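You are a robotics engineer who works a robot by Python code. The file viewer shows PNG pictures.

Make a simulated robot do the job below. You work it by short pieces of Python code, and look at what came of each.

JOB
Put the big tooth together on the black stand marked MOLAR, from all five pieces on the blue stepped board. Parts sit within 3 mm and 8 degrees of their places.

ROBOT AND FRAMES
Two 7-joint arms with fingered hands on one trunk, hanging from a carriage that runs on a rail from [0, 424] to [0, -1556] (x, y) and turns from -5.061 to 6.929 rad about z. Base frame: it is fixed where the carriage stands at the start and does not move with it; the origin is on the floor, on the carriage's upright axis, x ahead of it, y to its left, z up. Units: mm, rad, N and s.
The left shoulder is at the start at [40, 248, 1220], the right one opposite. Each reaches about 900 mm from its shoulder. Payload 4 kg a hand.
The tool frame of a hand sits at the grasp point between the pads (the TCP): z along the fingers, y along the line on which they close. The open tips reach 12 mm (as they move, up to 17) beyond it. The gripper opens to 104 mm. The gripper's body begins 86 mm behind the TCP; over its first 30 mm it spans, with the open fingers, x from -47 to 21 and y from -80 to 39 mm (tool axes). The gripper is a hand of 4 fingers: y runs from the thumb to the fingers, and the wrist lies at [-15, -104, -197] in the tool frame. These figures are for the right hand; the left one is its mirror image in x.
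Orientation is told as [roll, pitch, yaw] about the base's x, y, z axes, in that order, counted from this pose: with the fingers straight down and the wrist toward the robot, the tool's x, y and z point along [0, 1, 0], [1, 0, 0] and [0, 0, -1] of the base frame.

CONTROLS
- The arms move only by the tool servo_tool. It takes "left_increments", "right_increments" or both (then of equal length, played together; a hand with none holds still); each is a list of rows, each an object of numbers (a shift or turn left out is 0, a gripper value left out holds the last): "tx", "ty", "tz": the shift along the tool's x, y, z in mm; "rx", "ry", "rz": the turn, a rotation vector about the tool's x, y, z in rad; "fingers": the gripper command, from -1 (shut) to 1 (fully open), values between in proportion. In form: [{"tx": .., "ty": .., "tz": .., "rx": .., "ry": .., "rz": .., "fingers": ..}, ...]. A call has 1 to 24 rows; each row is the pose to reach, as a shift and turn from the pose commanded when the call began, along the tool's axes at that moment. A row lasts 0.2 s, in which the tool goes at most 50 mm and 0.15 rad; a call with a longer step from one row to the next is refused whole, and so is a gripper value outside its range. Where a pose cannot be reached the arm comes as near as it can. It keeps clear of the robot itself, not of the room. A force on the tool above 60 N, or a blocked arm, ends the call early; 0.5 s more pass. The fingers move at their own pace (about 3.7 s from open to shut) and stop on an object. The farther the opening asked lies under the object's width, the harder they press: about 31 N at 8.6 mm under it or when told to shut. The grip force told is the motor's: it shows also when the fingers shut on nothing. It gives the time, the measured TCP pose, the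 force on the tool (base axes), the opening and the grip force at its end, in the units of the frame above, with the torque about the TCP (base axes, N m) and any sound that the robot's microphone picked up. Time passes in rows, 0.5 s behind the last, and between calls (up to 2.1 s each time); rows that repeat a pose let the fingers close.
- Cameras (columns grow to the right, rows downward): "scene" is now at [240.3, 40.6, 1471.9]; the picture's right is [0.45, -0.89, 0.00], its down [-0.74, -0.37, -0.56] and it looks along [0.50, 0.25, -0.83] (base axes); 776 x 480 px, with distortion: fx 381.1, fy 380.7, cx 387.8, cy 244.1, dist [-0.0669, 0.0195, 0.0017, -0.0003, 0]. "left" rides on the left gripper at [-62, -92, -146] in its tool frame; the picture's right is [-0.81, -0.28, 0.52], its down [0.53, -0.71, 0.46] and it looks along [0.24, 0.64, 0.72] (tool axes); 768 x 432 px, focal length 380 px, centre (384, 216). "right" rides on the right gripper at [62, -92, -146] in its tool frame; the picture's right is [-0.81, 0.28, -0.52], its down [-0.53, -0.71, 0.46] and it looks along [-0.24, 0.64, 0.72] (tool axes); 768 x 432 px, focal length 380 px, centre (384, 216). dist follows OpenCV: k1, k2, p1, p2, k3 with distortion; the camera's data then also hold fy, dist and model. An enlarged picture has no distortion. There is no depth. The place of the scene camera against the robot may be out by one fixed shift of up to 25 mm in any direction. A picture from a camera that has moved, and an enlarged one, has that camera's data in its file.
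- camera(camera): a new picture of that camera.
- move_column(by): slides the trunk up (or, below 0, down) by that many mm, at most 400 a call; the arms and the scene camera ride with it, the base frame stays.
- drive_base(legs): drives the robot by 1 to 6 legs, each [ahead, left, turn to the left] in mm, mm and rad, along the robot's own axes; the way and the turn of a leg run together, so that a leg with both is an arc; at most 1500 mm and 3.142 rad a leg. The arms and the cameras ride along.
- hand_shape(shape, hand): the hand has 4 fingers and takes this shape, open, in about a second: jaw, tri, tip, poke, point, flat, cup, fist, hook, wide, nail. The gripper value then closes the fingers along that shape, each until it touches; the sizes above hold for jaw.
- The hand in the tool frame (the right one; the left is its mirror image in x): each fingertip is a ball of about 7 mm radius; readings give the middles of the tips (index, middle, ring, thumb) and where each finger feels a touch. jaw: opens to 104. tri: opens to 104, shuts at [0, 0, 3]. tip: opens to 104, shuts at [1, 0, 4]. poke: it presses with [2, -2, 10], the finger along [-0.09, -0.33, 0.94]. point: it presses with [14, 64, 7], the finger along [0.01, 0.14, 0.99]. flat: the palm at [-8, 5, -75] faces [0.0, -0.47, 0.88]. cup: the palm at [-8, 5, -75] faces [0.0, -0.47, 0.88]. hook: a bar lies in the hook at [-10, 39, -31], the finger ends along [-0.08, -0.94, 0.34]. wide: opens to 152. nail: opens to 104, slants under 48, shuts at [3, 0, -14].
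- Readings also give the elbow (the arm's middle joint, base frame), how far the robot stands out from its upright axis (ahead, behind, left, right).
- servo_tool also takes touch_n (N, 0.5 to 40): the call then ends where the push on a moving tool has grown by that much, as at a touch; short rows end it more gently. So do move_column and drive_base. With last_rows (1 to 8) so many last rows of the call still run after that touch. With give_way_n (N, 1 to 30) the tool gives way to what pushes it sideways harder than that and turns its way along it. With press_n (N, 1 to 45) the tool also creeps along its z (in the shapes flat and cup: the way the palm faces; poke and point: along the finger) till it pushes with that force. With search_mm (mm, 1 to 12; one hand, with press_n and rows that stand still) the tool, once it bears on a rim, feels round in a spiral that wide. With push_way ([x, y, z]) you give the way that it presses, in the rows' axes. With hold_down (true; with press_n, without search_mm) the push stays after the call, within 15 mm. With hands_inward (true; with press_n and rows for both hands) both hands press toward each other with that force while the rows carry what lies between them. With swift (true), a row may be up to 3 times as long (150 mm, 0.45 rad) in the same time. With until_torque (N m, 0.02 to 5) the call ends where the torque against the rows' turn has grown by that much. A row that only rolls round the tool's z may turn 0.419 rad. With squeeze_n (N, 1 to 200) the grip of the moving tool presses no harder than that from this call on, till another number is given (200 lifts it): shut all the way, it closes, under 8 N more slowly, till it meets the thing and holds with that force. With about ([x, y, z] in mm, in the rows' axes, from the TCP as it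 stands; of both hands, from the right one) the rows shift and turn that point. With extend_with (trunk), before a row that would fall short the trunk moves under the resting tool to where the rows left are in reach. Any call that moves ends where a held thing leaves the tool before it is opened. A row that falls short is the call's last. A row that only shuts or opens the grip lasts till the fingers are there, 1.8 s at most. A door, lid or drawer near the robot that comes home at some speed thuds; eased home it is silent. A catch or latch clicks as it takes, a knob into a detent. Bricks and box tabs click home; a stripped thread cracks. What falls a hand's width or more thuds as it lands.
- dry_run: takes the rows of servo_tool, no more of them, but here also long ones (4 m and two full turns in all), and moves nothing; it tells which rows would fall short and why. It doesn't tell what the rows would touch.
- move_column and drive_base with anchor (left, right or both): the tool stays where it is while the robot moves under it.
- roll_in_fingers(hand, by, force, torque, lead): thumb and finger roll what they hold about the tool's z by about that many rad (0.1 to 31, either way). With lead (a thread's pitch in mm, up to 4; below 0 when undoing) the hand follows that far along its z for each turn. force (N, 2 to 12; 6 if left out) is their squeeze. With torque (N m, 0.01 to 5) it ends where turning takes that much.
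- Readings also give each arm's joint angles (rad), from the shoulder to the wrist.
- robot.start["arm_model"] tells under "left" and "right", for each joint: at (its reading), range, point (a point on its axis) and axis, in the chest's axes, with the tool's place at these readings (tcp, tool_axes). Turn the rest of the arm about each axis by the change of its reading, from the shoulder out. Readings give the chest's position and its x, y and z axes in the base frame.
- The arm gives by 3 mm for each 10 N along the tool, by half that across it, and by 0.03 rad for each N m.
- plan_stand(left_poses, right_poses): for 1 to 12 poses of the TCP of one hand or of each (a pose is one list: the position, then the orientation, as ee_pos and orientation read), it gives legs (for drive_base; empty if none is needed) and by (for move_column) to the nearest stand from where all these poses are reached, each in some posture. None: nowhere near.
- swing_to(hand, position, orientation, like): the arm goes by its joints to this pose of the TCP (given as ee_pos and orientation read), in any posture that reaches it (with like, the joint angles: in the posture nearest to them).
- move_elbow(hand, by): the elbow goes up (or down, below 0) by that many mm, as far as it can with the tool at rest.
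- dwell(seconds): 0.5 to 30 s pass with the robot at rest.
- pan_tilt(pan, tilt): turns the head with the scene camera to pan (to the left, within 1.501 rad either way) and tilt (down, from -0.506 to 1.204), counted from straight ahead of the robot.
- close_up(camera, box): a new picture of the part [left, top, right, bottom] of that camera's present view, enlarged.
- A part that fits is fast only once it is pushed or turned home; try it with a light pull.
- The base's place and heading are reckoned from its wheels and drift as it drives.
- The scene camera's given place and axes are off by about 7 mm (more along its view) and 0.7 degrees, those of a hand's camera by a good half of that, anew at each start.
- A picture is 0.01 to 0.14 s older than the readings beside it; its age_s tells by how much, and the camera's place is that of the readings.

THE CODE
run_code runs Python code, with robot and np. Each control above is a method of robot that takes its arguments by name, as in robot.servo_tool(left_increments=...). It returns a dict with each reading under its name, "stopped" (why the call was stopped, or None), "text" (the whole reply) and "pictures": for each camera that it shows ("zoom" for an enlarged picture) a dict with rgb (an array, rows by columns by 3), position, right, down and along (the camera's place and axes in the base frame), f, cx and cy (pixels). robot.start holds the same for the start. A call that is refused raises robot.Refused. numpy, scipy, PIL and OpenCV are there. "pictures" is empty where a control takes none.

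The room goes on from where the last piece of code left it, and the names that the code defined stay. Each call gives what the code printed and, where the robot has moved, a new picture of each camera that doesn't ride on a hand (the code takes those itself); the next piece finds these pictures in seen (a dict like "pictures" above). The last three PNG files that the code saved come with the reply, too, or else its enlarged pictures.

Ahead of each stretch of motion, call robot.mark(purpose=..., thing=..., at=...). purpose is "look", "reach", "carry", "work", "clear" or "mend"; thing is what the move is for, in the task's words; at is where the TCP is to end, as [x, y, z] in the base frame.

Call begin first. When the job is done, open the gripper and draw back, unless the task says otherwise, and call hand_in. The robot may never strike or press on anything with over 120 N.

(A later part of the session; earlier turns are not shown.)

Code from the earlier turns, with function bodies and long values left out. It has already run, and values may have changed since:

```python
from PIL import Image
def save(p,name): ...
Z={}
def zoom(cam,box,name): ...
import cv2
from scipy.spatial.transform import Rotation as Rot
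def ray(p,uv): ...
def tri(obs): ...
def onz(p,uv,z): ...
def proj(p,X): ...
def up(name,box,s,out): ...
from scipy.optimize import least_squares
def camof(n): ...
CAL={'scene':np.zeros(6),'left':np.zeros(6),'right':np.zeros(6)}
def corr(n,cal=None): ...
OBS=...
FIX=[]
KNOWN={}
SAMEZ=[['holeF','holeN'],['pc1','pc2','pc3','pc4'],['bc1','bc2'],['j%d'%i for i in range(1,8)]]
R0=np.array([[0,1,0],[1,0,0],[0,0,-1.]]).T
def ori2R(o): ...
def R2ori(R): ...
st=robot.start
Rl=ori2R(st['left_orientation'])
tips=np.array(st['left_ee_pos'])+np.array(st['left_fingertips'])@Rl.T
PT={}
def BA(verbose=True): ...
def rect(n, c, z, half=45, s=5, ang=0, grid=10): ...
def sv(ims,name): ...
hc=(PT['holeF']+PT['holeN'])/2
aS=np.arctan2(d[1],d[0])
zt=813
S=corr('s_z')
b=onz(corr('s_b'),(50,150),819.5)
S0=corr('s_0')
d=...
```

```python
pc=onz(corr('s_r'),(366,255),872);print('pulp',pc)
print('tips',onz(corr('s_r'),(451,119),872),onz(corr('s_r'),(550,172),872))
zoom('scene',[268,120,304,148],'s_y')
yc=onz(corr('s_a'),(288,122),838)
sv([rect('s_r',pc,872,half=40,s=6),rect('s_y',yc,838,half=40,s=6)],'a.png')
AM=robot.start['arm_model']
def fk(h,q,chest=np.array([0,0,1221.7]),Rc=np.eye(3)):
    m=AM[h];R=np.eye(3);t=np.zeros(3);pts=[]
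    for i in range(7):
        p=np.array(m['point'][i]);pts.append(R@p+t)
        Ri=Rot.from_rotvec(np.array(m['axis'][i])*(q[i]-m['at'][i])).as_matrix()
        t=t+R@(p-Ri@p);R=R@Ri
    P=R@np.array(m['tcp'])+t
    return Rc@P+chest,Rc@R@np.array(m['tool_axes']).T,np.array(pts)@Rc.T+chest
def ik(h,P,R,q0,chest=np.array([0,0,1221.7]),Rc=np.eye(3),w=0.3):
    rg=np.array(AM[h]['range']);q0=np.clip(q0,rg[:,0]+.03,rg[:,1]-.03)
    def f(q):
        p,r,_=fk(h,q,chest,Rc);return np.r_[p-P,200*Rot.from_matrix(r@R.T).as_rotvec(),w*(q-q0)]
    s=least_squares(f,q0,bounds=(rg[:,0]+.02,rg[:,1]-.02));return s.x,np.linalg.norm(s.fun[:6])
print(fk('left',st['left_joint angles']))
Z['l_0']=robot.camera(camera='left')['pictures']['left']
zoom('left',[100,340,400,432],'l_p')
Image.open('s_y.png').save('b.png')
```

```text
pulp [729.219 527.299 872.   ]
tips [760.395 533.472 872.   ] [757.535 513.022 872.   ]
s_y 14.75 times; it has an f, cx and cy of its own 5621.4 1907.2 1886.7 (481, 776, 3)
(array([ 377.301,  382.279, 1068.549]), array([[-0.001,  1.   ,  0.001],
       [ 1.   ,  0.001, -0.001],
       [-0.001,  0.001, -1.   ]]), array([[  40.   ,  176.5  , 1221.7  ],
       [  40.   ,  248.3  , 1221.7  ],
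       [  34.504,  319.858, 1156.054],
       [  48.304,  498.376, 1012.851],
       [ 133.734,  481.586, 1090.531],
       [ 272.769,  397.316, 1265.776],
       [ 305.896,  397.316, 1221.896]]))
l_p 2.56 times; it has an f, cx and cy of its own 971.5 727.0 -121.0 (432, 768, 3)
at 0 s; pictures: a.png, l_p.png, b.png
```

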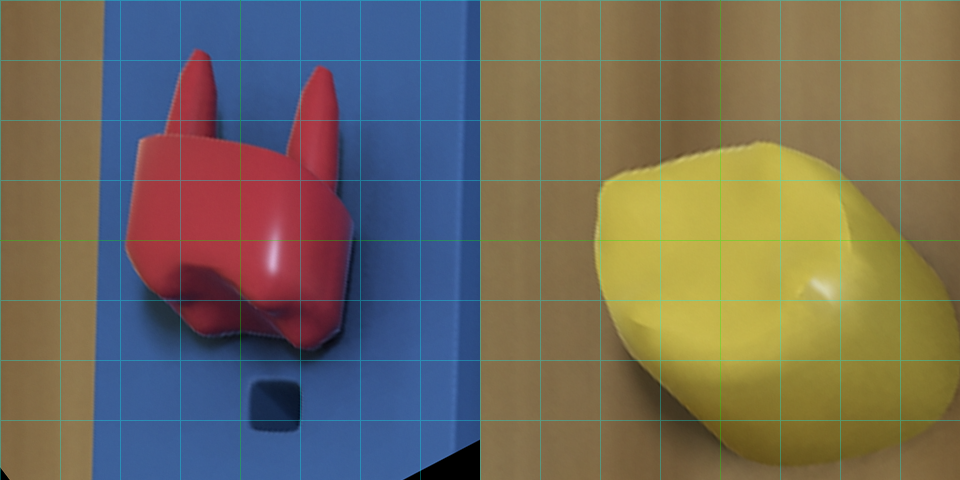

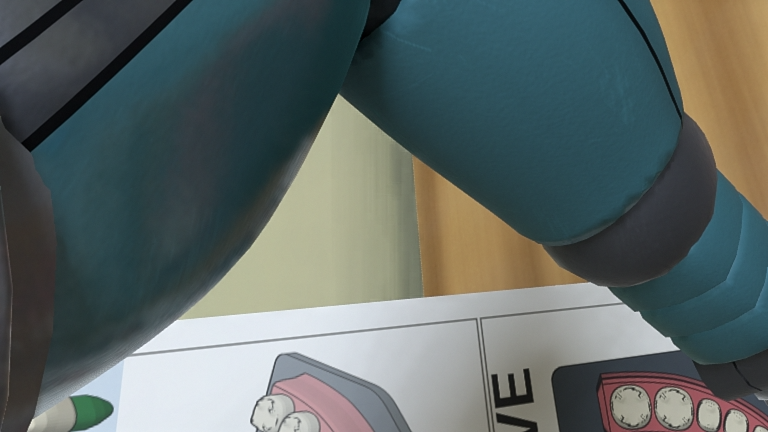

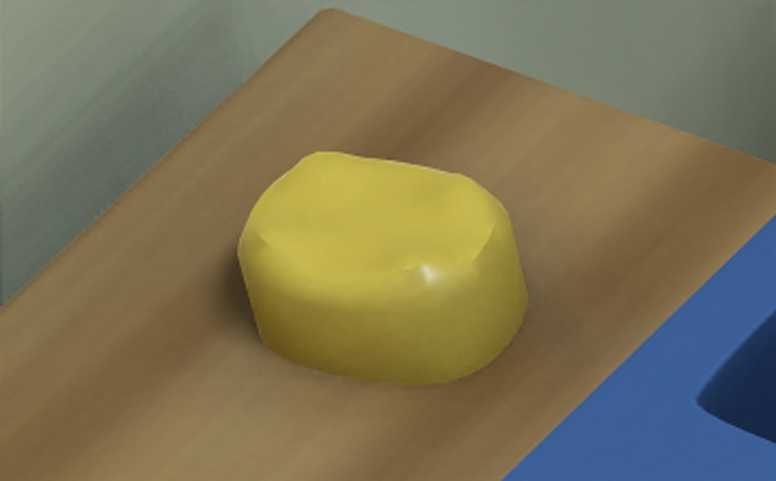

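```python
D=np.radians
def hv(a): return np.array([np.cos(D(a)),np.sin(D(a)),0])
def Ryz(y,z): y=np.array(y,float);z=np.array(z,float);return np.c_[np.cross(y,z),y,z]
DN=np.array([0,0,-1.])
def Rdown(a): return Ryz(hv(a),DN)
def Rtilt(ay,az,t): return Ryz(hv(ay),DN*np.cos(D(t))+hv(az)*np.sin(D(t)))
poses={'root_s':([525,336,867],Rdown(-79)),'root_l':([525,336,867],Rdown(11)),'st-39':([663,267,895],Rdown(-39)),'st51':([663,267,895],Rdown(51)),
'pA':([727,527,872],Rtilt(82,-8,45)),'pB':([727,527,872],Rtilt(-98,-8,45)),
'pA1':([663,267,910],Rtilt(51,141,45)),'pA2':([663,267,910],Rtilt(-129,-39,45)),'pB1':([663,267,910],Rtilt(-129,141,45)),'pB2':([663,267,910],Rtilt(51,-39,45)),
'yel':([847,638,828],Rdown(20)),'white':([695,415,842],Rdown(-8)),'fill':([519,221,825],Rdown(28))}
def P6(P,R): return [float(v) for v in list(P)+list(R2ori(R))]
for k,(P,R) in poses.items():
    r=robot.plan_stand(left_poses=[P6(P,R)]);print(k,r['text'].replace('\n',' '))
r=robot.plan_stand(left_poses=[P6(*poses[k]) for k in ['root_s','st-39','pB','pB2','yel','white','fill']]);print(r['text'])
q0=np.array(st['left_joint angles'])
for stand in [(0,0),(220,-35)]:
    print(stand)
    for k,(P,R) in poses.items():
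        q,e=ik('left',np.array(P,float),R,q0,np.array([0,stand[0],1221.7]),Rot.from_euler('z',D(stand[1])).as_matrix())
        pts=fk('left',q,np.array([0,stand[0],1221.7]),Rot.from_euler('z',D(stand[1])).as_matrix())[2]
        print(k,q.round(2),round(e,1),'elbow',pts[3].round(),'wrist',pts[5].round())
```

```text
root_s legs: [] by: 0.0
root_l legs: [] by: 0.0
st-39 legs: [[0.0, 0.0, -0.262]] by: 0.0
st51 legs: [] by: -100.0
pA legs: [[0.0, 0.0, -0.262]] by: -100.0
pB legs: [[0.0, 300.1, 0.0], [0.0, 0.0, -0.262]] by: -100.0
pA1 legs: [[0.0, 0.0, -0.524]] by: -100.0
pA2 legs: [[0.0, 75.1, 0.0], [0.0, 0.0, -0.262]] by: -100.0
pB1 legs: [[0.0, 75.1, 0.0], [0.0, 0.0, -1.047]] by: -100.0
pB2 legs: [] by: 0.0
yel legs: [[0.0, 375.1, 0.0], [0.0, 0.0, -1.047]] by: -100.0
white legs: [[0.0, 0.0, -0.262]] by: -100.0
fill legs: [] by: 0.0
legs: [[0.0, 225.1, 0.0], [0.0, 0.0, -0.524]]
by: -100.0
(0, 0)
root_s [ 0.41  0.54 -0.02  1.48  1.18 -1.73 -1.25] 0.0 elbow [179. 415. 978.] wrist [ 520.  441. 1064.]
root_l [ 0.1   0.55 -0.09  1.99  0.31 -1.4   0.47] 0.0 elbow [ 97. 417. 949.] wrist [ 420.  331. 1064.]
st-39 [ 0.66  0.36 -0.17  1.31  0.77 -1.38 -0.58] 0.0 elbow [251. 356. 998.] wrist [ 591.  344. 1092.]
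st51 [ 0.69  0.2  -0.39  1.37 -0.18 -1.68  1.1 ] 0.0 elbow [265. 302. 992.] wrist [ 586.  195. 1092.]
pA [ 0.55  0.27  0.2   1.15 -0.3  -0.85  1.55] 0.0 elbow [228. 341. 972.] wrist [ 564.  445. 1001.]
pB [ 1.12  0.58 -0.09  0.18  1.31 -1.3  -2.76] 33.5 elbow [ 298.  424. 1130.] wrist [ 578.  615. 1030.]
pA1 [ 1.27 -0.14 -0.83  0.18 -0.15 -1.72  0.89] 8.9 elbow [ 350.  180. 1146.] wrist [ 685.  107. 1064.]
pA2 [ 0.82  0.32  0.01  0.89  1.19 -1.77 -2.54] 0.0 elbow [ 286.  350. 1033.] wrist [ 628.  429. 1060.]
pB1 [ 1.4   0.1  -1.55  0.18  1.69 -1.98 -1.93] 107.3 elbow [ 361.  249. 1168.] wrist [ 710.  249. 1110.]
pB2 [ 0.25  0.03  0.06  1.76 -0.06 -1.05  1.11] 0.0 elbow [151. 260. 915.] wrist [ 481.  280. 1039.]
yel [ 1.14  0.49 -0.45  0.18  0.6  -0.42 -0.02] 114.2 elbow [ 317.  390. 1125.] wrist [ 618.  543. 1020.]
white [ 0.67  0.44 -0.09  1.06  0.59 -1.12 -0.31] 0.0 elbow [ 248.  383. 1009.] wrist [ 594.  444. 1039.]
fill [ 0.17  0.32 -0.4   1.94 -0.14 -1.56  0.9 ] 0.0 elbow [120. 340. 919.] wrist [ 420.  185. 1022.]
(220, -35)
root_s [-0.4   0.58  0.51  2.13  1.2  -1.45 -0.77] 0.0 elbow [220. 601. 969.] wrist [ 520.  441. 1064.]
root_l [-0.42  0.56  0.16  2.41  0.04 -1.62  1.01] 0.0 elbow [207. 593. 961.] wrist [ 420.  331. 1064.]
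st-39 [ 0.04  0.71  0.14  1.92  0.72 -1.32  0.06] 0.0 elbow [330. 554. 979.] wrist [ 591.  344. 1092.]
st51 [ 0.35  0.24 -0.    1.77 -0.46 -1.99  1.21] 0.0 elbow [332. 384. 936.] wrist [ 586.  195. 1092.]
pA [-0.1   0.24  0.58  1.88 -0.42 -1.22  1.84] 0.0 elbow [225. 481. 910.] wrist [ 564.  445. 1001.]
pB [-0.14  0.58  0.87  1.48  1.36 -1.37 -2.14] 0.0 elbow [275. 572. 963.] wrist [ 614.  648. 1022.]
pA1 [ 1.57  0.56 -2.11  1.01  1.42 -1.99  1.62] 0.0 elbow [ 498.  357. 1205.] wrist [ 697.  105. 1060.]
pA2 [-1.    1.62  0.54  1.75  2.68 -0.59 -2.54] 0.0 elbow [ 394.  642. 1217.] wrist [ 628.  429. 1060.]
pB1 [ 1.45  0.51 -2.42  0.34  2.84 -1.99 -1.64] 25.0 elbow [ 492.  349. 1163.] wrist [ 817.  262. 1058.]
pB2 [-0.11  0.13  0.17  2.15 -0.4  -1.26  1.64] 0.0 elbow [199. 441. 899.] wrist [ 481.  280. 1039.]
yel [ 0.3   0.92  0.28  0.87  0.51 -0.95  0.33] 0.0 elbow [ 395.  567. 1048.] wrist [ 744.  616. 1025.]
white [-0.21  0.67  0.4   1.84  0.51 -1.21  0.35] 0.0 elbow [277. 587. 974.] wrist [ 594.  444. 1039.]
fill [-0.02  0.41 -0.33  2.13 -0.28 -1.89  1.37] 0.0 elbow [264. 485. 920.] wrist [ 420.  185. 1022.]
at 0 s; pictures: scene
```

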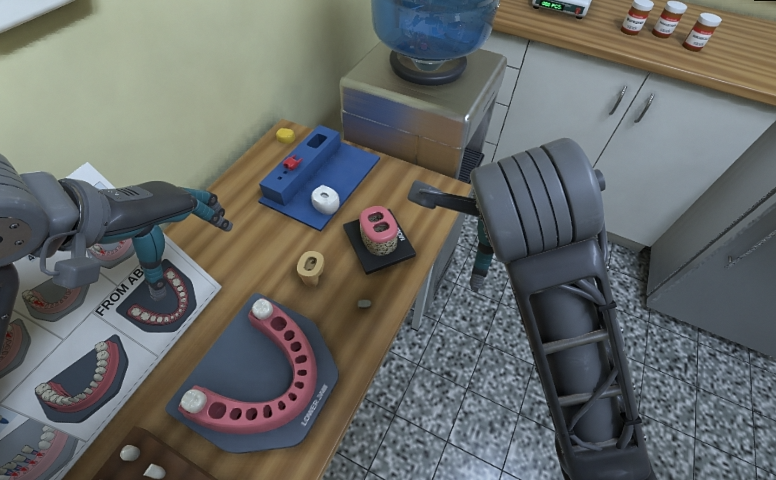

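```python
from scipy.interpolate import PchipInterpolator, CubicSpline
from scipy.spatial.transform import Slerp
def line2(pa,a1,a2,pb,b1,b2):
    o1,d1=ray(pa,a1);_,d2=ray(pa,a2);o2,e1=ray(pb,b1);_,e2=ray(pb,b2);n=np.cross(e1,e2)
    return [o1+d*((o2-o1)@n)/(d@n) for d in (d1,d2)]
print('poster edge',line2(corr('s_0'),(222,286),(87,163),corr('l_p'),(180,320),(592,282)))
LAST=dict(st)
def upd(r):
    LAST.update({k:v for k,v in r.items() if k not in('pictures',)});return r
def pose(h='left'): return np.array(LAST[h+'_ee_pos'],float),ori2R(LAST[h+'_orientation'])
def g2f(g,mx=104): return float(np.clip(2*g/mx-1,-1,1))
def mkrows(way,h='left',gap=None,v=35,w=0.12,n=None,gspan=(0,1),smooth=0.12,start=None):
    P0,Ra=pose(h) if start is None else start
    Ps=np.array([P0]+[np.array(p,float) for p,_ in way]);Rs=Rot.from_matrix([Ra]+[r for _,r in way])
    L=[max(np.linalg.norm(Ps[i+1]-Ps[i])/v,(Rs[i+1]*Rs[i].inv()).magnitude()/w,1e-3) for i in range(len(way))]
    T=np.r_[0,np.cumsum(L)];tot=T[-1];T/=tot
    if n is None:n=int(max(2,np.ceil(tot*1.2+0.5)))
    u=np.linspace(0,1,401);vel=np.minimum(1,np.minimum(u,1-u)/0.2+0.15);cs=np.cumsum(vel);cs=(cs-cs[0])/(cs[-1]-cs[0])
    s=np.interp(np.arange(1,n+1)/n,u,cs);sl=Slerp(T,Rs);rows=[];g0=LAST[h+'_finger_gap']
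    for k,si in enumerate(s):
        hw=min(smooth,si,1-si);ss=np.clip(si+hw*np.linspace(-1,1,11),0,1)
        p=np.array([np.interp(ss,T,Ps[:,j]).mean() for j in range(3)]);R=sl(ss).mean().as_matrix()
        t=Ra.T@(p-P0);rv=Rot.from_matrix(Ra.T@R).as_rotvec()
        row=dict(zip(['tx','ty','tz','rx','ry','rz'],[round(float(x),4) for x in np.r_[t,rv]]))
        if gap is not None: row['fingers']=g2f(g0+(gap-g0)*np.clip(((k+1)/n-gspan[0])/(gspan[1]-gspan[0]),0,1))
        rows.append(row)
    return rows
def show(r=None,h='left'):
    L=LAST;print('t',L['t'],'stopped',L.get('stopped'),'pos',L[h+'_ee_pos'],'ori',np.degrees(L[h+'_orientation']).round(1),'F',L[h+'_ft_force'],'gap',L[h+'_finger_gap'],'grip',L[h+'_grasp_force'],'\n elbow',L[h+'_elbow'],'q',L[h+'_joint angles'],'chest',L['chest position'],'\n tips',L[h+'_fingertips'])
def go(way,h='left',gap=None,v=35,w=0.12,n=None,gspan=(0,1),smooth=0.12,**kw):
    rows=mkrows(way,h,gap,v,w,n,gspan,smooth);assert len(rows)<=24,len(rows)
    r=upd(robot.servo_tool(**{h+'_increments':rows},**kw));show(h=h);return r
def dry(way,h='left',**kw):
    rows=mkrows(way,h,**kw);r=robot.dry_run(**{h+'_increments':rows});print(len(rows),r['text']);return r
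pre=np.array([525.2,335.9,920])-2.3*Rdown(-79)[:,0]
r=dry([(pre+[-15,5,35],Rdown(-70)),(pre,Rdown(-79))]);print(r.keys())
r=dry([(pre,Rdown(-79)),(pre-[0,0,50],Rdown(-79)),([663,267,970],Rdown(-39)),([663,267,895],Rdown(-39))],n=24)
```

```text
poster edge [array([429.818, 493.629, 811.434]), array([ 422.381,  632.578, 1085.999])]
15 every row is in reach
left fingertips at the last pose, as now bent (base frame): [[529.0, 278.0, 916.0], [545.0, 280.0, 915.0], [562.0, 282.0, 919.0], [512.0, 394.0, 917.0]]
dict_keys(['stopped', 'text', 'every row is in reach', 'left fingertips at the last pose, as now bent (base frame)', 'pictures'])
24 every row is in reach
left fingertips at the last pose, as now bent (base frame): [[705.0, 226.0, 891.0], [716.0, 239.0, 890.0], [728.0, 251.0, 894.0], [618.0, 304.0, 892.0]]
at 0 s; pictures: scene
```

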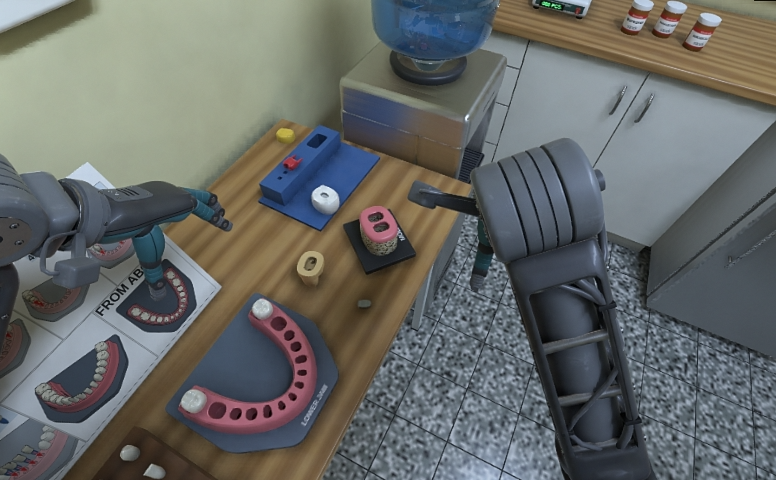

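```python
WOFF=dict(t=np.zeros(3),a=0.0)
def dposter(p):
    a=np.array([493.6,811.4]);b=np.array([634,1086]);u=(b-a)/np.linalg.norm(b-a)
    s=np.clip((p[1:]-a)@u,0,np.linalg.norm(b-a));return np.hypot(np.linalg.norm(p[1:]-a-s*u),max(0,p[0]-430))
def chestpose(): return np.array(LAST['chest position'],float),np.array(LAST['chest axes'],float).T
def sim(rows,h='left',start=None,q=None,ch=None,every=2):
    P0,Ra=pose(h) if start is None else start;q=np.array(LAST[h+'_joint angles']) if q is None else q;c,Rc=chestpose() if ch is None else ch
    for i,r in enumerate(rows):
        P=P0+Ra@[r['tx'],r['ty'],r['tz']];R=Ra@Rot.from_rotvec([r['rx'],r['ry'],r['rz']]).as_matrix()
        q,e=ik(h,P,R,q,c,Rc);pts=fk(h,q,c,Rc)[2]
        if i%every==0 or i==len(rows)-1:print(i,P.round(),q.round(2),round(e,1),'elb',pts[3].round(),'dpost',round(dposter(pts[3])),round(dposter(pts[5])))
    return q
mid=np.array([500,336,990.])
q=sim(mkrows([(mid,Rdown(-30))]))
q=sim(mkrows([(pre,Rdown(-79))],start=(mid,Rdown(-30))),start=(mid,Rdown(-30)),q=q)
```

```text
0 [ 391.  377. 1059.] [-0.07  0.83  0.52  2.44  1.01 -1.76  0.32] 0.0 elb [  52.  499. 1014.] dpost 88 291
2 [ 439.  359. 1029.] [ 0.03  0.86  0.31  2.28  1.03 -1.61  0.15] 0.0 elb [  75.  500. 1017.] dpost 88 272
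4 [487. 341. 998.] [ 0.18  0.84  0.1   2.09  1.06 -1.51 -0.07] 0.0 elb [ 110.  491. 1016.] dpost 95 257
5 [500. 336. 990.] [ 0.23  0.82  0.04  2.04  1.07 -1.49 -0.14] 0.0 elb [ 121.  486. 1015.] dpost 99 253
0 [501. 336. 987.] [ 0.24  0.82  0.04  2.02  1.1  -1.49 -0.18] 0.0 elb [ 122.  486. 1015.] dpost 99 249
2 [506. 336. 971.] [ 0.27  0.81  0.01  1.92  1.2  -1.49 -0.41] 0.0 elb [ 129.  484. 1015.] dpost 101 230
4 [511. 336. 955.] [ 0.32  0.8  -0.04  1.81  1.29 -1.52 -0.64] 0.0 elb [ 142.  479. 1015.] dpost 106 215
6 [517. 336. 939.] [ 0.39  0.77 -0.1   1.7   1.36 -1.57 -0.87] 0.0 elb [ 158.  473. 1017.] dpost 112 206
8 [522. 335. 923.] [ 0.46  0.75 -0.17  1.58  1.4  -1.64 -1.07] 0.0 elb [ 175.  465. 1019.] dpost 120 205
9 [523. 335. 920.] [ 0.48  0.74 -0.18  1.56  1.41 -1.66 -1.11] 0.0 elb [ 179.  463. 1020.] dpost 122 206
at 0 s; pictures: none, as the robot has not moved
```

```python
robot.mark(purpose='reach',thing='root piece of the big tooth',at=[524,336,871])
r=upd(robot.hand_shape(shape='tri',hand='left'));print(r['text'])
mid=np.array([512,330,1000.])
r=go([(mid,Rdown(-28))],gap=85,v=28)
POSE={}
def snap(cam,name):
    p=robot.camera(camera=cam)['pictures'][cam];Z[name]=p;POSE[name]=dict(LAST);save(p,name+'.png');return p
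snap('left','l_1')
```

```text
t: 0.9
left_ee_pos: [377.0, 382.4, 1067.5]
left_orientation: [0.0, 0.0, -0.001]
left_ft_force: [0.4, 0.8, 0.0]
left_wrist_torque: [0.03, 0.01, 0.03]
left_finger_gap: 102.0
left_grasp_force: 0.0
left_shape: tri
left_fingertips: [[-9.1, 58.5, 2.3], [9.6, 58.5, 3.7], [24.9, -6.4, -51.2], [-0.1, -59.2, 2.0]]
left_joint angles: [-0.084, 0.827, 0.574, 2.477, 1.009, -1.808, 0.372]
left_elbow: [47.4, 497.6, 1008.0]
right_ee_pos: [560.9, 48.2, 1074.1]
right_orientation: [0.001, 0.0, 0.0]
right_ft_force: [0.2, -0.6, -0.4]
right_wrist_torque: [-0.02, -0.01, 0.01]
right_finger_gap: 103.5
right_grasp_force: 0.0
right_shape: jaw
right_fingertips: [[6.8, 57.8, 3.2], [-10.9, 59.0, 4.2], [-28.7, 59.4, -0.1], [0.7, -59.0, 2.1]]
right_joint angles: [0.892, -0.147, -0.665, 1.642, 0.042, -1.925, 0.691]
right_elbow: [301.5, -182.0, 1040.1]
trunk travel left (down, up): [-342.0, 421.0]
robot x, y, heading: [2.2, 1.0, -0.0]
stands out: [637.0, 94.0, 579.0, 312.0]
chest position: [0.4, -0.2, 1221.7]
chest axes: [[1.0, 0.0, 0.0], [0.0, 1.0, 0.0], [0.0, 0.0, 1.0]]
head pan, tilt: [0.469, 0.974]
t 3.0 stopped None pos [512.6, 329.4, 999.3] ori [ -0.1   0.3 -28. ] F [-1.1, 0.5, 0.1] gap 88.3 grip 0.0 
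 elbow [135.3, 499.8, 1037.3] q [0.323, 0.899, -0.061, 2.014, 1.101, -1.45, -0.044] chest [0.4, -0.1, 1221.2] 
 tips [[-8.0, 46.8, 6.4], [8.9, 48.9, 4.1], [23.2, -6.9, -54.4], [0.2, -49.7, 3.2]]
at 3 s; pictures: scene, l_1.png
```

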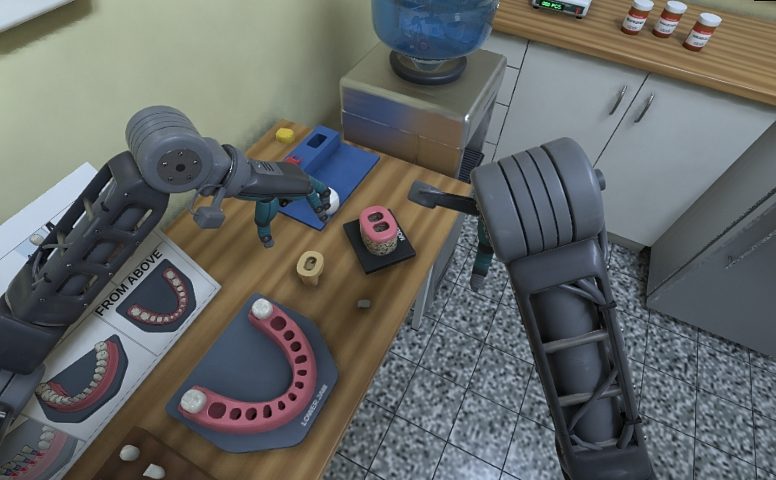

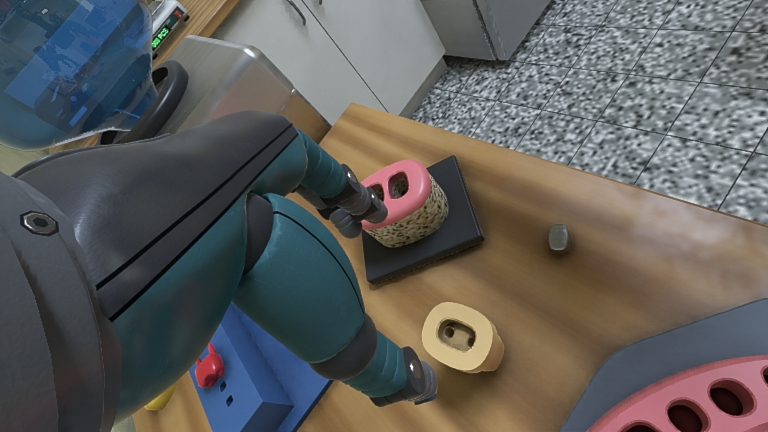

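```python
zoom('left',[400,290,520,390],'l_1a')
zoom('left',[340,90,600,295],'l_1b')
zoom('left',[130,330,300,432],'l_1c')
```

```text
l_1a 4.32 times; it has an f, cx and cy of its own 1639.4 55.7 -319.7 (432, 768, 3)
l_1b 2.11 times; it has an f, cx and cy of its own 799.7 202.8 265.5 (432, 768, 3)
l_1c 4.24 times; it has an f, cx and cy of its own 1607.2 1099.8 -482.8 (432, 768, 3)
at 3 s; pictures: l_1a.png, l_1b.png, l_1c.png
```

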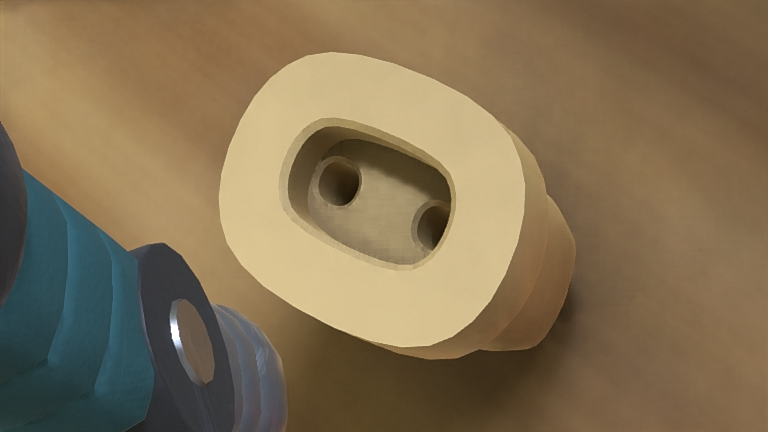

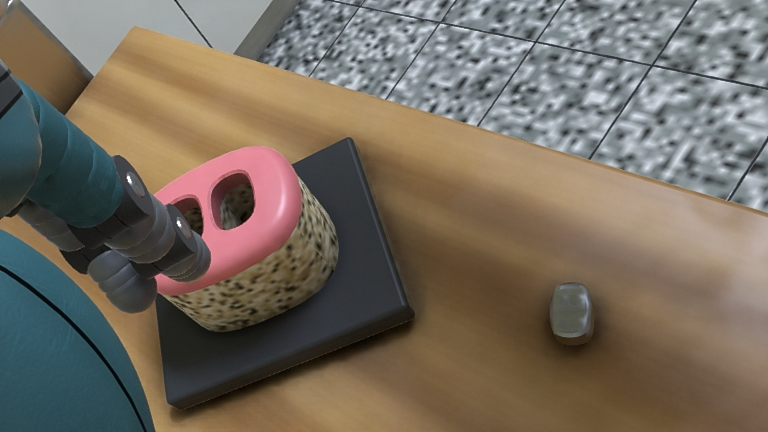

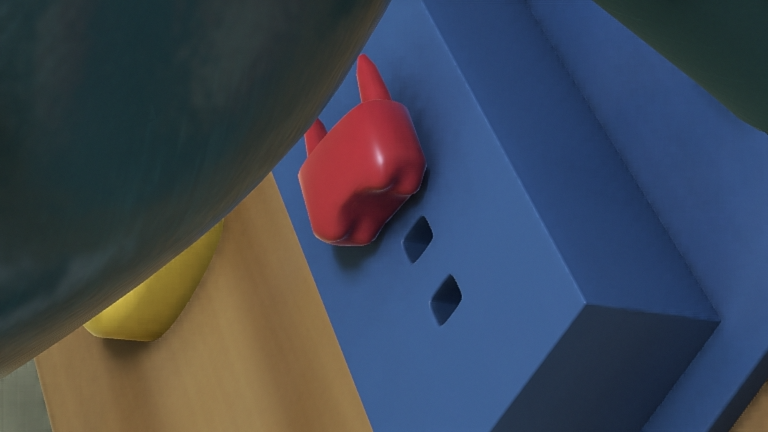

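```python
zoom('left',[590,332,768,432],'l_1j')
zoom('left',[350,150,470,230],'l_1s')
zoom('scene',[240,175,350,255],'s_1f')
```

```text
l_1j 4.31 times; it has an f, cx and cy of its own 1637.3 -888.8 -500.0 (432, 768, 3)
l_1s 5.40 times; it has an f, cx and cy of its own 2049.2 243.6 356.4 (432, 768, 3)
s_1f 5.93 times; it has an f, cx and cy of its own 2259.4 943.6 416.0 (481, 776, 3)
at 3 s; pictures: l_1j.png, l_1s.png, s_1f.png
```

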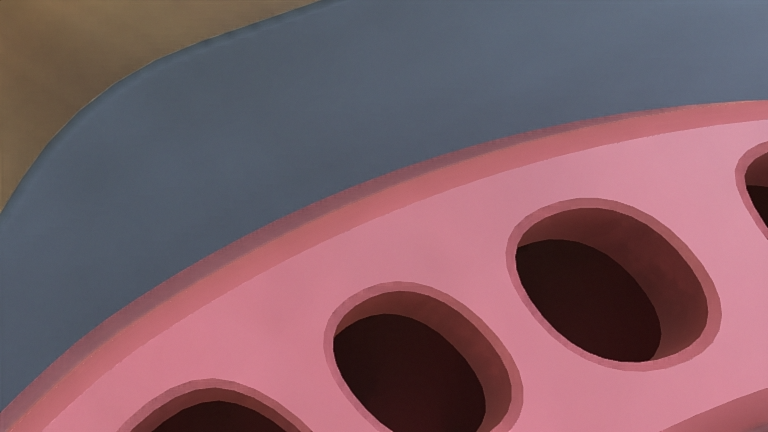

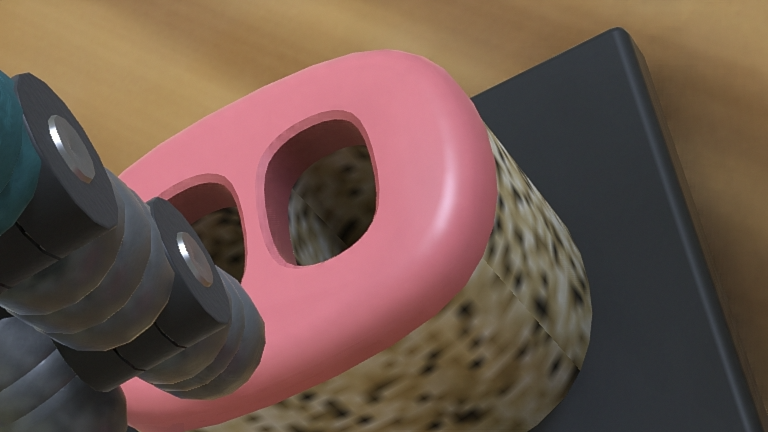

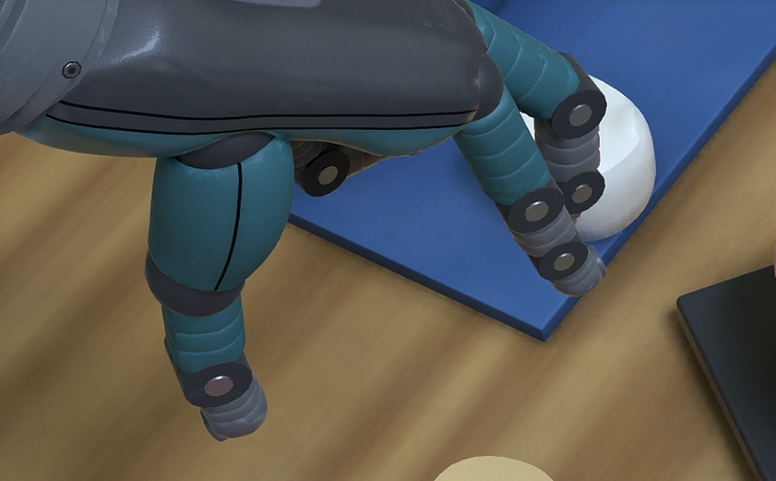

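```python
OBS['root'].append(('l_1a',(368.5,194)))
OBS['holeN'].append(('l_1s',(318.5,188)))
OBS['pc1'].append(('l_1b',(409,308)));OBS['pc2'].append(('l_1s',(619,29)));OBS['pc3'].append(('l_1b',(168,402)))
OBS['tc'].append(('l_1b',(135,27)));OBS['fill'].append(('l_1b',(571,310)))
OBS['j3'].append(('l_1j',(611,282)))
OBS['h1']=[('s_r',(289,381)),('l_1c',(417.5,239.5))]
OBS['h2']=[('s_a',(254.5,432)),('l_1c',(446,299.5))]
OBS['sc']=[('s_b',(31,86)),('l_1c',(585,303))]
OBS['sb']=[('s_b',(50,150)),('l_1c',(719,321))]
OBS['ptip']=[('s_r',(549,173)),('l_1c',(362,59))]
OBS['pin1']=[('s_1f',(537,211)),('l_1s',(72,149))]
OBS['pin2']=[('s_1f',(564,262)),('l_1s',(196,259))]
OBS['pin3']=[('s_1f',(218,386)),('l_1a',(192,341))]
OBS['canal']=[('s_c',(257,131)),('l_a',(308,214)),('l_1a',(337,180))]
OBS['bc1']=[('s_1f',(543,332)),('l_a',(113,167))]
SAMEZ.append(['h1','h2','sc']);SAMEZ[2].append('sb')
def tipsW(L,h='left'): return np.array(L[h+'_ee_pos'])+np.array(L[h+'_fingertips'])@ori2R(L[h+'_orientation']).T
BA()
t=tipsW(LAST)
for n in ['s_1f','l_1s','l_1a','l_1']: print(n,proj(corr(n),t[[0,1,3]]).round())
```

```text
scene [ 1.136 -9.427 10.825] [ 0.958  0.487 -0.424]
left [-0.326  2.192 -3.64 ] [0.105 0.321 0.042]
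right [-3.802  4.461 -3.145] [-0.369 -0.428 -0.098]
holeF [667.1 275.7 889.2] [0.16, 0.5, 0.5]
holeN [649.8 254.3 889.2] [0.2, 0.05, 0.1, 0.26]
pc1 [575.8 248.5 833.5] [0.62, 0.42, 1.26, 0.27]
pc2 [660.8 182.  833.6] [0.27, 0.32, 0.07, 0.24]
pc3 [656.4 348.7 833.7] [0.31, 0.3, 0.32, 0.38]
pc4 [740.4 281.  833.6] [0.29, 0.26]
fill [515.7 219.7 835.1] [0.65, 0.22, 0.26, 0.36]
root [521.7 333.9 879.3] [0.4, 0.03, 0.35]
white [689.5 411.9 862.1] [0.05, 0.05]
bc1 [625.4 386.9 826.6] [0.41, 0.41]
bc2 [886.2 380.9 826.6] [0.3, 0.48, 0.13]
tc [908.5 148.8 817.6] [0.34, 0.4, 0.13, 0.28]
j1 [403.  321.2 867.1] [0.18, 0.17]
j2 [393.7 293.  867.1] [0.25, 0.2]
j3 [383.  271.9 867.1] [0.26, 0.23, 0.02]
j4 [369.2 253.3 867.1] [0.45, 0.37]
j5 [352.5 239.4 867.2] [0.32, 0.28]
j6 [334.2 232.  867.1] [0.35, 0.35]
j7 [314.8 232.  867. ] [0.4, 0.27]
h1 [701.3 522.  870. ] [0.11, 0.12]
h2 [681.2 522.4 870. ] [0.07, 0.08]
sc [645.8 493.7 870. ] [0.2, 0.23]
sb [645.7 494.1 826.6] [0.45, 0.39]
ptip [749.9 506.9 878.5] [0.31, 0.29]
pin1 [ 535.8  298.  1035.4] [0.03, 0.03]
pin2 [ 540.7  296.9 1010.6] [0.04, 0.04]
pin3 [ 462.9  345.1 1020.3] [0.0, 0.0]
canal [531.7 336.1 870.3] [0.12, 0.46, 0.38]
[array([-1. ,  0.5]), array([ 0.4, -0.5])]
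s_1f [[580. 275.]
 [555. 226.]
 [231. 413.]]
l_1s [[ 211.  337.]
 [  69.  397.]
 [ 444. 1269.]]
l_1a [[  30. -335.]
 [ -84. -287.]
 [ 216.  410.]]
l_1 [[378. 212.]
 [352. 224.]
 [421. 385.]]
at 3 s; pictures: none, as the robot has not moved
```

```python
from scipy.ndimage import map_coordinates, gaussian_filter
def sell(a,b,n,N=120):
    t=np.linspace(0,2*np.pi,N,endpoint=False);c,s=np.cos(t),np.sin(t);r=(np.abs(c/a)**n+np.abs(s/b)**n)**(-1/n);return np.c_[r*c,r*s,np.zeros(N)]
def Rz(a): return Rot.from_euler('z',D(a)).as_matrix()
def edges(n,W,rng=1.5,sig=1.0):
    p=corr(n);im=gaussian_filter(np.asarray(p['rgb']).astype(float),(sig,sig,0));uv=proj(p,W)
    tg=np.roll(uv,-1,0)-np.roll(uv,1,0);nr=np.c_[tg[:,1],-tg[:,0]];nr/=np.linalg.norm(nr,axis=1)[:,None]
    sc=p['f']/((W.mean(0)-p['position'])@p['along']);k=np.arange(-rng*sc,rng*sc,0.25)
    S=uv[:,None]+k[None,:,None]*nr[:,None]
    v=np.stack([map_coordinates(im[...,c],[S[...,1],S[...,0]],order=1,mode='nearest') for c in range(3)],-1)
    g=gaussian_filter(np.linalg.norm(np.gradient(v,axis=1),axis=2),(0,2));i=g.argmax(1)
    return S[np.arange(len(i)),i],g.max(1)*4,nr,sc
def fitse(n,c,ang,a,b,e,free=True,rngs=(2,1.2,0.7),mask=None,thr=3):
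    x=np.array([c[0],c[1],ang,a,b,e],float);p=corr(n)
    M=lambda x:sell(*x[3:])@Rz(x[2]).T+[x[0],x[1],c[2]]
    for rg in rngs:
        E,g,nr,sc=edges(n,M(x),rg);w=(g>thr)*1.
        if mask is not None:w*=mask(E)
        f=lambda y:np.r_[w*((proj(p,M(y))-E)*nr).sum(1)/sc,(y[3:]-[a,b,e])*(0.05 if free else 30)]
        s=least_squares(f,x,loss='cauchy',f_scale=0.2);x=s.x
    return x,round(float(np.median(np.abs(s.fun[:-3][w>0]))),2),int(w.sum())
def overlay(n,curves,out=None,col=(0,255,0)):
    im=np.asarray(Z[n]['rgb']).astype(np.uint8).copy();p=corr(n)
    for W in curves:
        for u in proj(p,W): cv2.circle(im,(int(round(u[0]*8)),int(round(u[1]*8))),6,col,-1,cv2.LINE_AA,3)
    if out:Image.fromarray(im).save(out)
    return im
for n in ['s_c','l_a','l_1a']:
    x=fitse(n,PT['root'],11,27.3,22.3,2.6);print(n,x)
x=x[0]
overlay('l_1a',[sell(*x[3:])@Rz(x[2]).T+[x[0],x[1],PT['root'][2]]],'a.png')
overlay('s_c',[sell(*x[3:])@Rz(x[2]).T+[x[0],x[1],PT['root'][2]],sell(x[3]-1,x[4]-1,x[5])@Rz(x[2]).T+[x[0],x[1],PT['root'][2]-15]],'b.png')
overlay('l_a',[sell(*x[3:])@Rz(x[2]).T+[x[0],x[1],PT['root'][2]],sell(x[3]-1,x[4]-1,x[5])@Rz(x[2]).T+[x[0],x[1],PT['root'][2]-15]],'c.png');
```

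```text
s_c (array([522.508, 334.413,  12.656,  26.969,  22.12 ,   2.614]), 0.06, 120)
code20:4: RuntimeWarning: overflow encountered in power
  t=np.linspace(0,2*np.pi,N,endpoint=False);c,s=np.cos(t),np.sin(t);r=(np.abs(c/a)**n+np.abs(s/b)**n)**(-1/n);return np.c_[r*c,r*s,np.zeros(N)]
code20:4: RuntimeWarning: divide by zero encountered in power
  t=np.linspace(0,2*np.pi,N,endpoint=False);c,s=np.cos(t),np.sin(t);r=(np.abs(c/a)**n+np.abs(s/b)**n)**(-1/n);return np.c_[r*c,r*s,np.zeros(N)]
code20:4: RuntimeWarning: invalid value encountered in multiply
  t=np.linspace(0,2*np.pi,N,endpoint=False);c,s=np.cos(t),np.sin(t);r=(np.abs(c/a)**n+np.abs(s/b)**n)**(-1/n);return np.c_[r*c,r*s,np.zeros(N)]
code20:16: RuntimeWarning: invalid value encountered in matmul
  M=lambda x:sell(*x[3:])@Rz(x[2]).T+[x[0],x[1],c[2]]
l_a (array([522.761, 334.339,  12.867,  27.062,  22.133,   2.604]), 0.04, 120)
l_1a (array([522.295, 333.889,  12.703,  27.065,  22.164,   2.598]), 0.06, 120)
at 3 s; pictures: a.png, b.png, c.png
```

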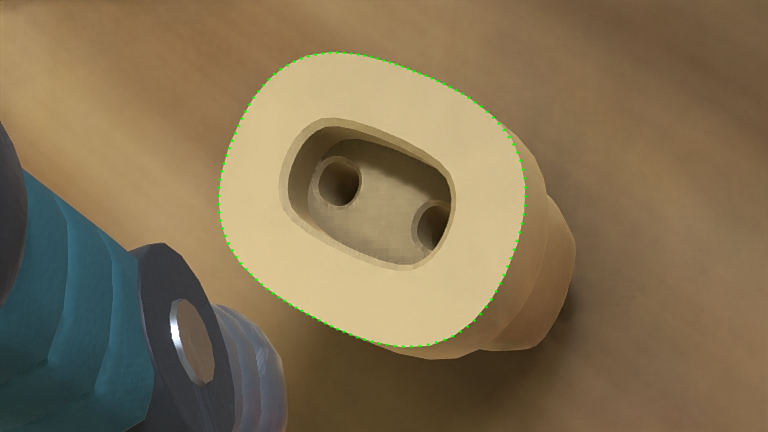

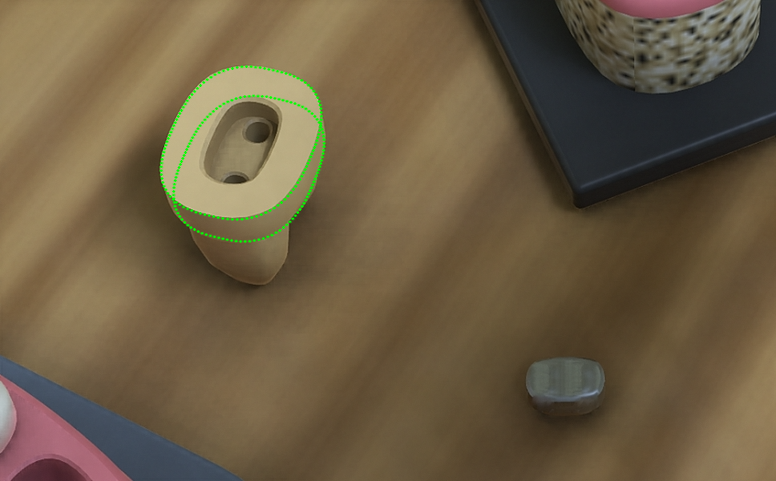

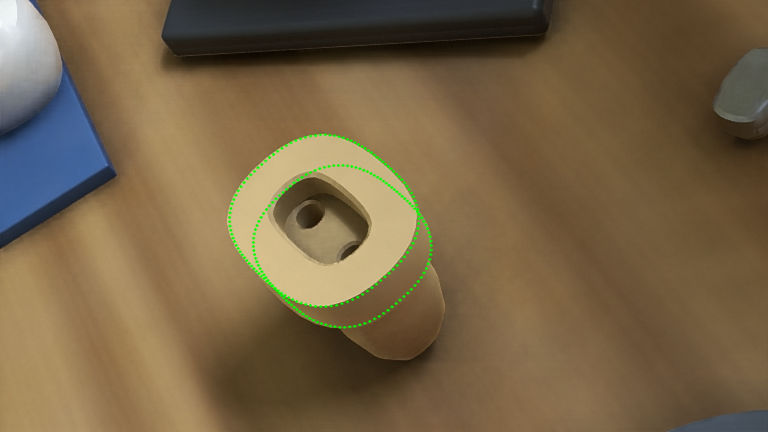

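```python
import warnings;warnings.filterwarnings('ignore')
RA,RB,RE=27.05,22.15,2.6
def cen_uv(n,c,ang,a,b,e,**kw):
    x,m,k=fitse(n,c,ang,a,b,e,**kw);print(n,x,m,k);return (n,tuple(proj(corr(n),[x[0],x[1],c[2]])[0]))
OBS['root']=[cen_uv(n,[522.5,334.2,879.3],12.7,RA,RB,RE) for n in ['s_c','l_a','l_1a']]
Rg=Rdown(-77.3)
r=go([([521,333.5,935],Rdown(-70)),([522.5,334.2,902],Rg)],gap=64,v=25,w=0.11,gspan=(0,0.7))
snap('left','l_2')
uv=proj(corr('l_2'),PT['root'])[0];print(uv)
zoom('left',[int(uv[0]-100),int(uv[1]-70),int(uv[0]+100),int(uv[1]+70)],'l_2a')
zoom('scene',[255,215,365,295],'s_2f')
```

```text
s_c [522.499 334.397  12.673  26.966  22.123   2.612] 0.06 120
l_a [522.736 334.334  12.9    27.059  22.131   2.604] 0.04 120
l_1a [522.28  333.887  12.713  27.06   22.162   2.598] 0.06 120
t 5.8 stopped None pos [522.3, 336.8, 904.0] ori [  0.3  -0.3 -77.2] F [0.0, 0.2, -0.6] gap 63.9 grip 0.0 
 elbow [169.4, 475.4, 1024.9] q [0.459, 0.805, -0.246, 1.559, 1.459, -1.557, -1.105] chest [0.4, -0.2, 1221.2] 
 tips [[-9.3, 39.2, 4.0], [9.2, 39.4, 4.2], [24.4, -7.2, -55.1], [0.1, -39.8, 3.5]]
[405.149 292.79 ]
l_2a 3.09 times; it has an f, cx and cy of its own 1171.0 319.2 -18.5 (432, 768, 3)
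s_2f 5.95 times; it has an f, cx and cy of its own 2269.2 854.4 175.4 (481, 776, 3)
at 6 s; pictures: scene, l_2.png, l_2a.png, s_2f.png
```

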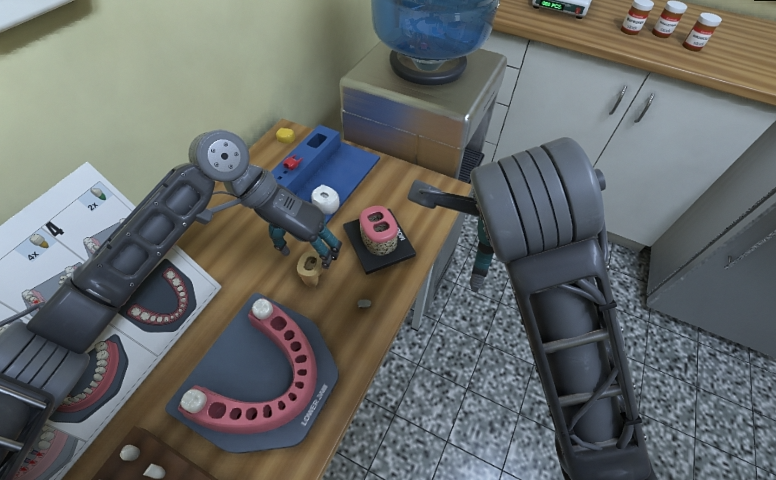

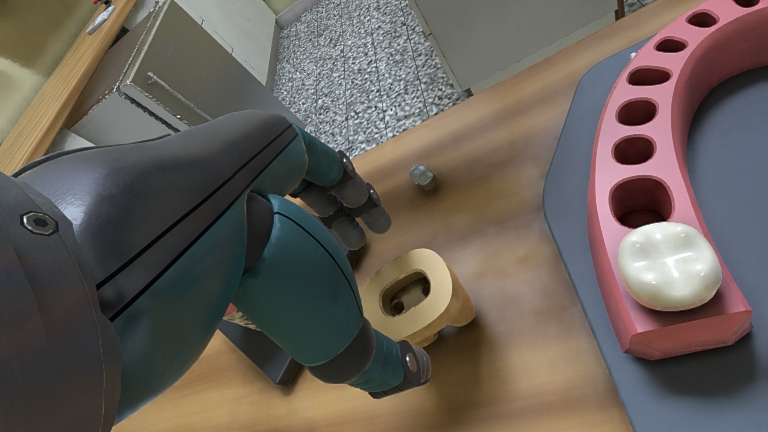

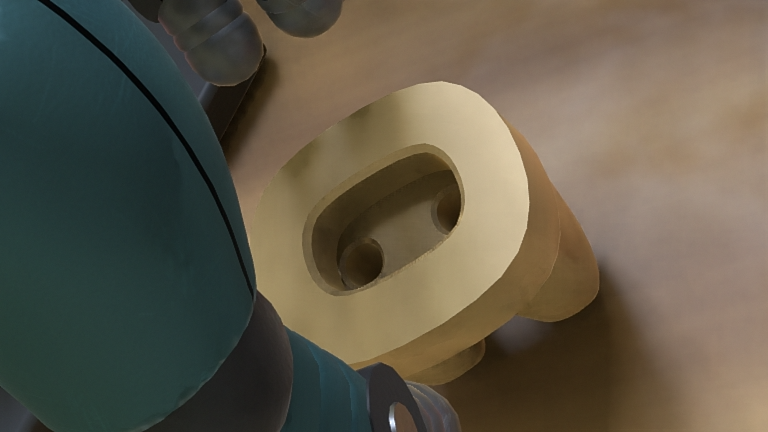

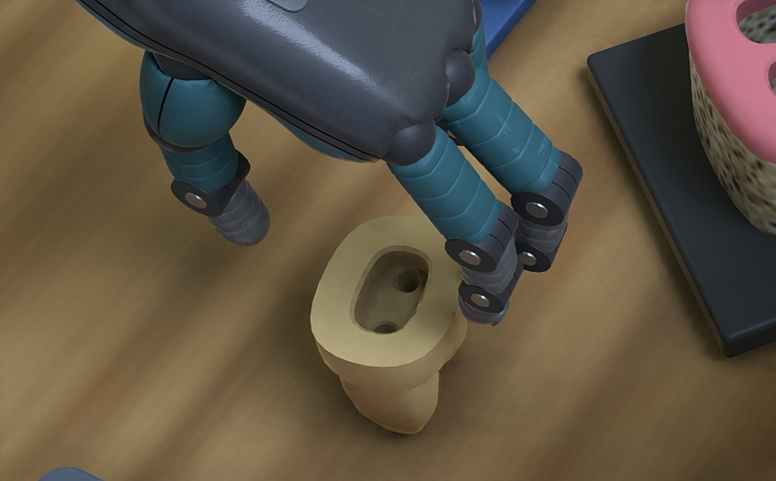

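```python
def camT(p):
    R=np.c_[p['right'],p['down'],p['along']];U,_,Vt=np.linalg.svd(R);return np.array(p['position'],float),U@Vt
P0=np.array(st['left_ee_pos']);Ra=ori2R(st['left_orientation']);c,Rc=camT(Z['l_a'])
HE_t=Ra.T@(c-P0);HE_R=Ra.T@Rc;print(HE_t)
def toolof(n):
    c,Rc=camT(Z[n]);R=Rc@HE_R.T;return c-R@HE_t,R
for n in ['l_1','l_2','l_2a']:
    P,R=toolof(n);print(n,P,np.degrees(R2ori(R)))
OBS['root'].append(cen_uv('l_2a',[522.5,334.2,879.3],12.7,RA,RB,RE,rngs=(3,2,1.2,0.7),mask=lambda E:(E[:,0]>380)|(E[:,1]<200)))
zoom('left',[560,10,768,240],'l_2j')
zoom('left',[320,150,460,260],'l_2b')
t=tipsW(LAST)
for n in ['s_2f','l_2b']: print(n,proj(corr(n),t[[0,1,3]]).round())
def ball(n,c,r=7):
    p=corr(n);d=c-p['position'];d/=np.linalg.norm(d);u=np.cross(d,[0,0,1]);u/=np.linalg.norm(u);v=np.cross(d,u);a=np.linspace(0,6.283,50)
    return c+r*(np.cos(a)[:,None]*u+np.sin(a)[:,None]*v)
a=overlay('s_2f',[ball('s_2f',x) for x in t[[0,1,3]]]);b=overlay('l_2b',[ball('l_2b',x) for x in t[[0,1,3]]])
sv([a[:432],b],'a.png')
```

```text
[ -61.991  -91.238 -145.   ]
l_1 [ 511.202  329.698 1002.054] [ -0.07    0.233 -28.223]
l_2 [521.082 337.165 904.314] [  0.285  -0.253 -77.296]
l_2a [521.082 337.165 904.314] [  0.285  -0.253 -77.296]
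l_2a [522.5   333.626  12.706  27.058  22.116   2.604] 0.06 82
l_2j 1.88 times; it has an f, cx and cy of its own 712.8 46.7 386.9 (432, 768, 3)
l_2b 3.93 times; it has an f, cx and cy of its own 1490.3 360.4 259.2 (432, 768, 3)
s_2f [[487. 303.]
 [508. 252.]
 [248. 221.]]
l_2b [[339. 268.]
 [235. 336.]
 [463. 838.]]
at 6 s; pictures: l_2j.png, l_2b.png, a.png
```

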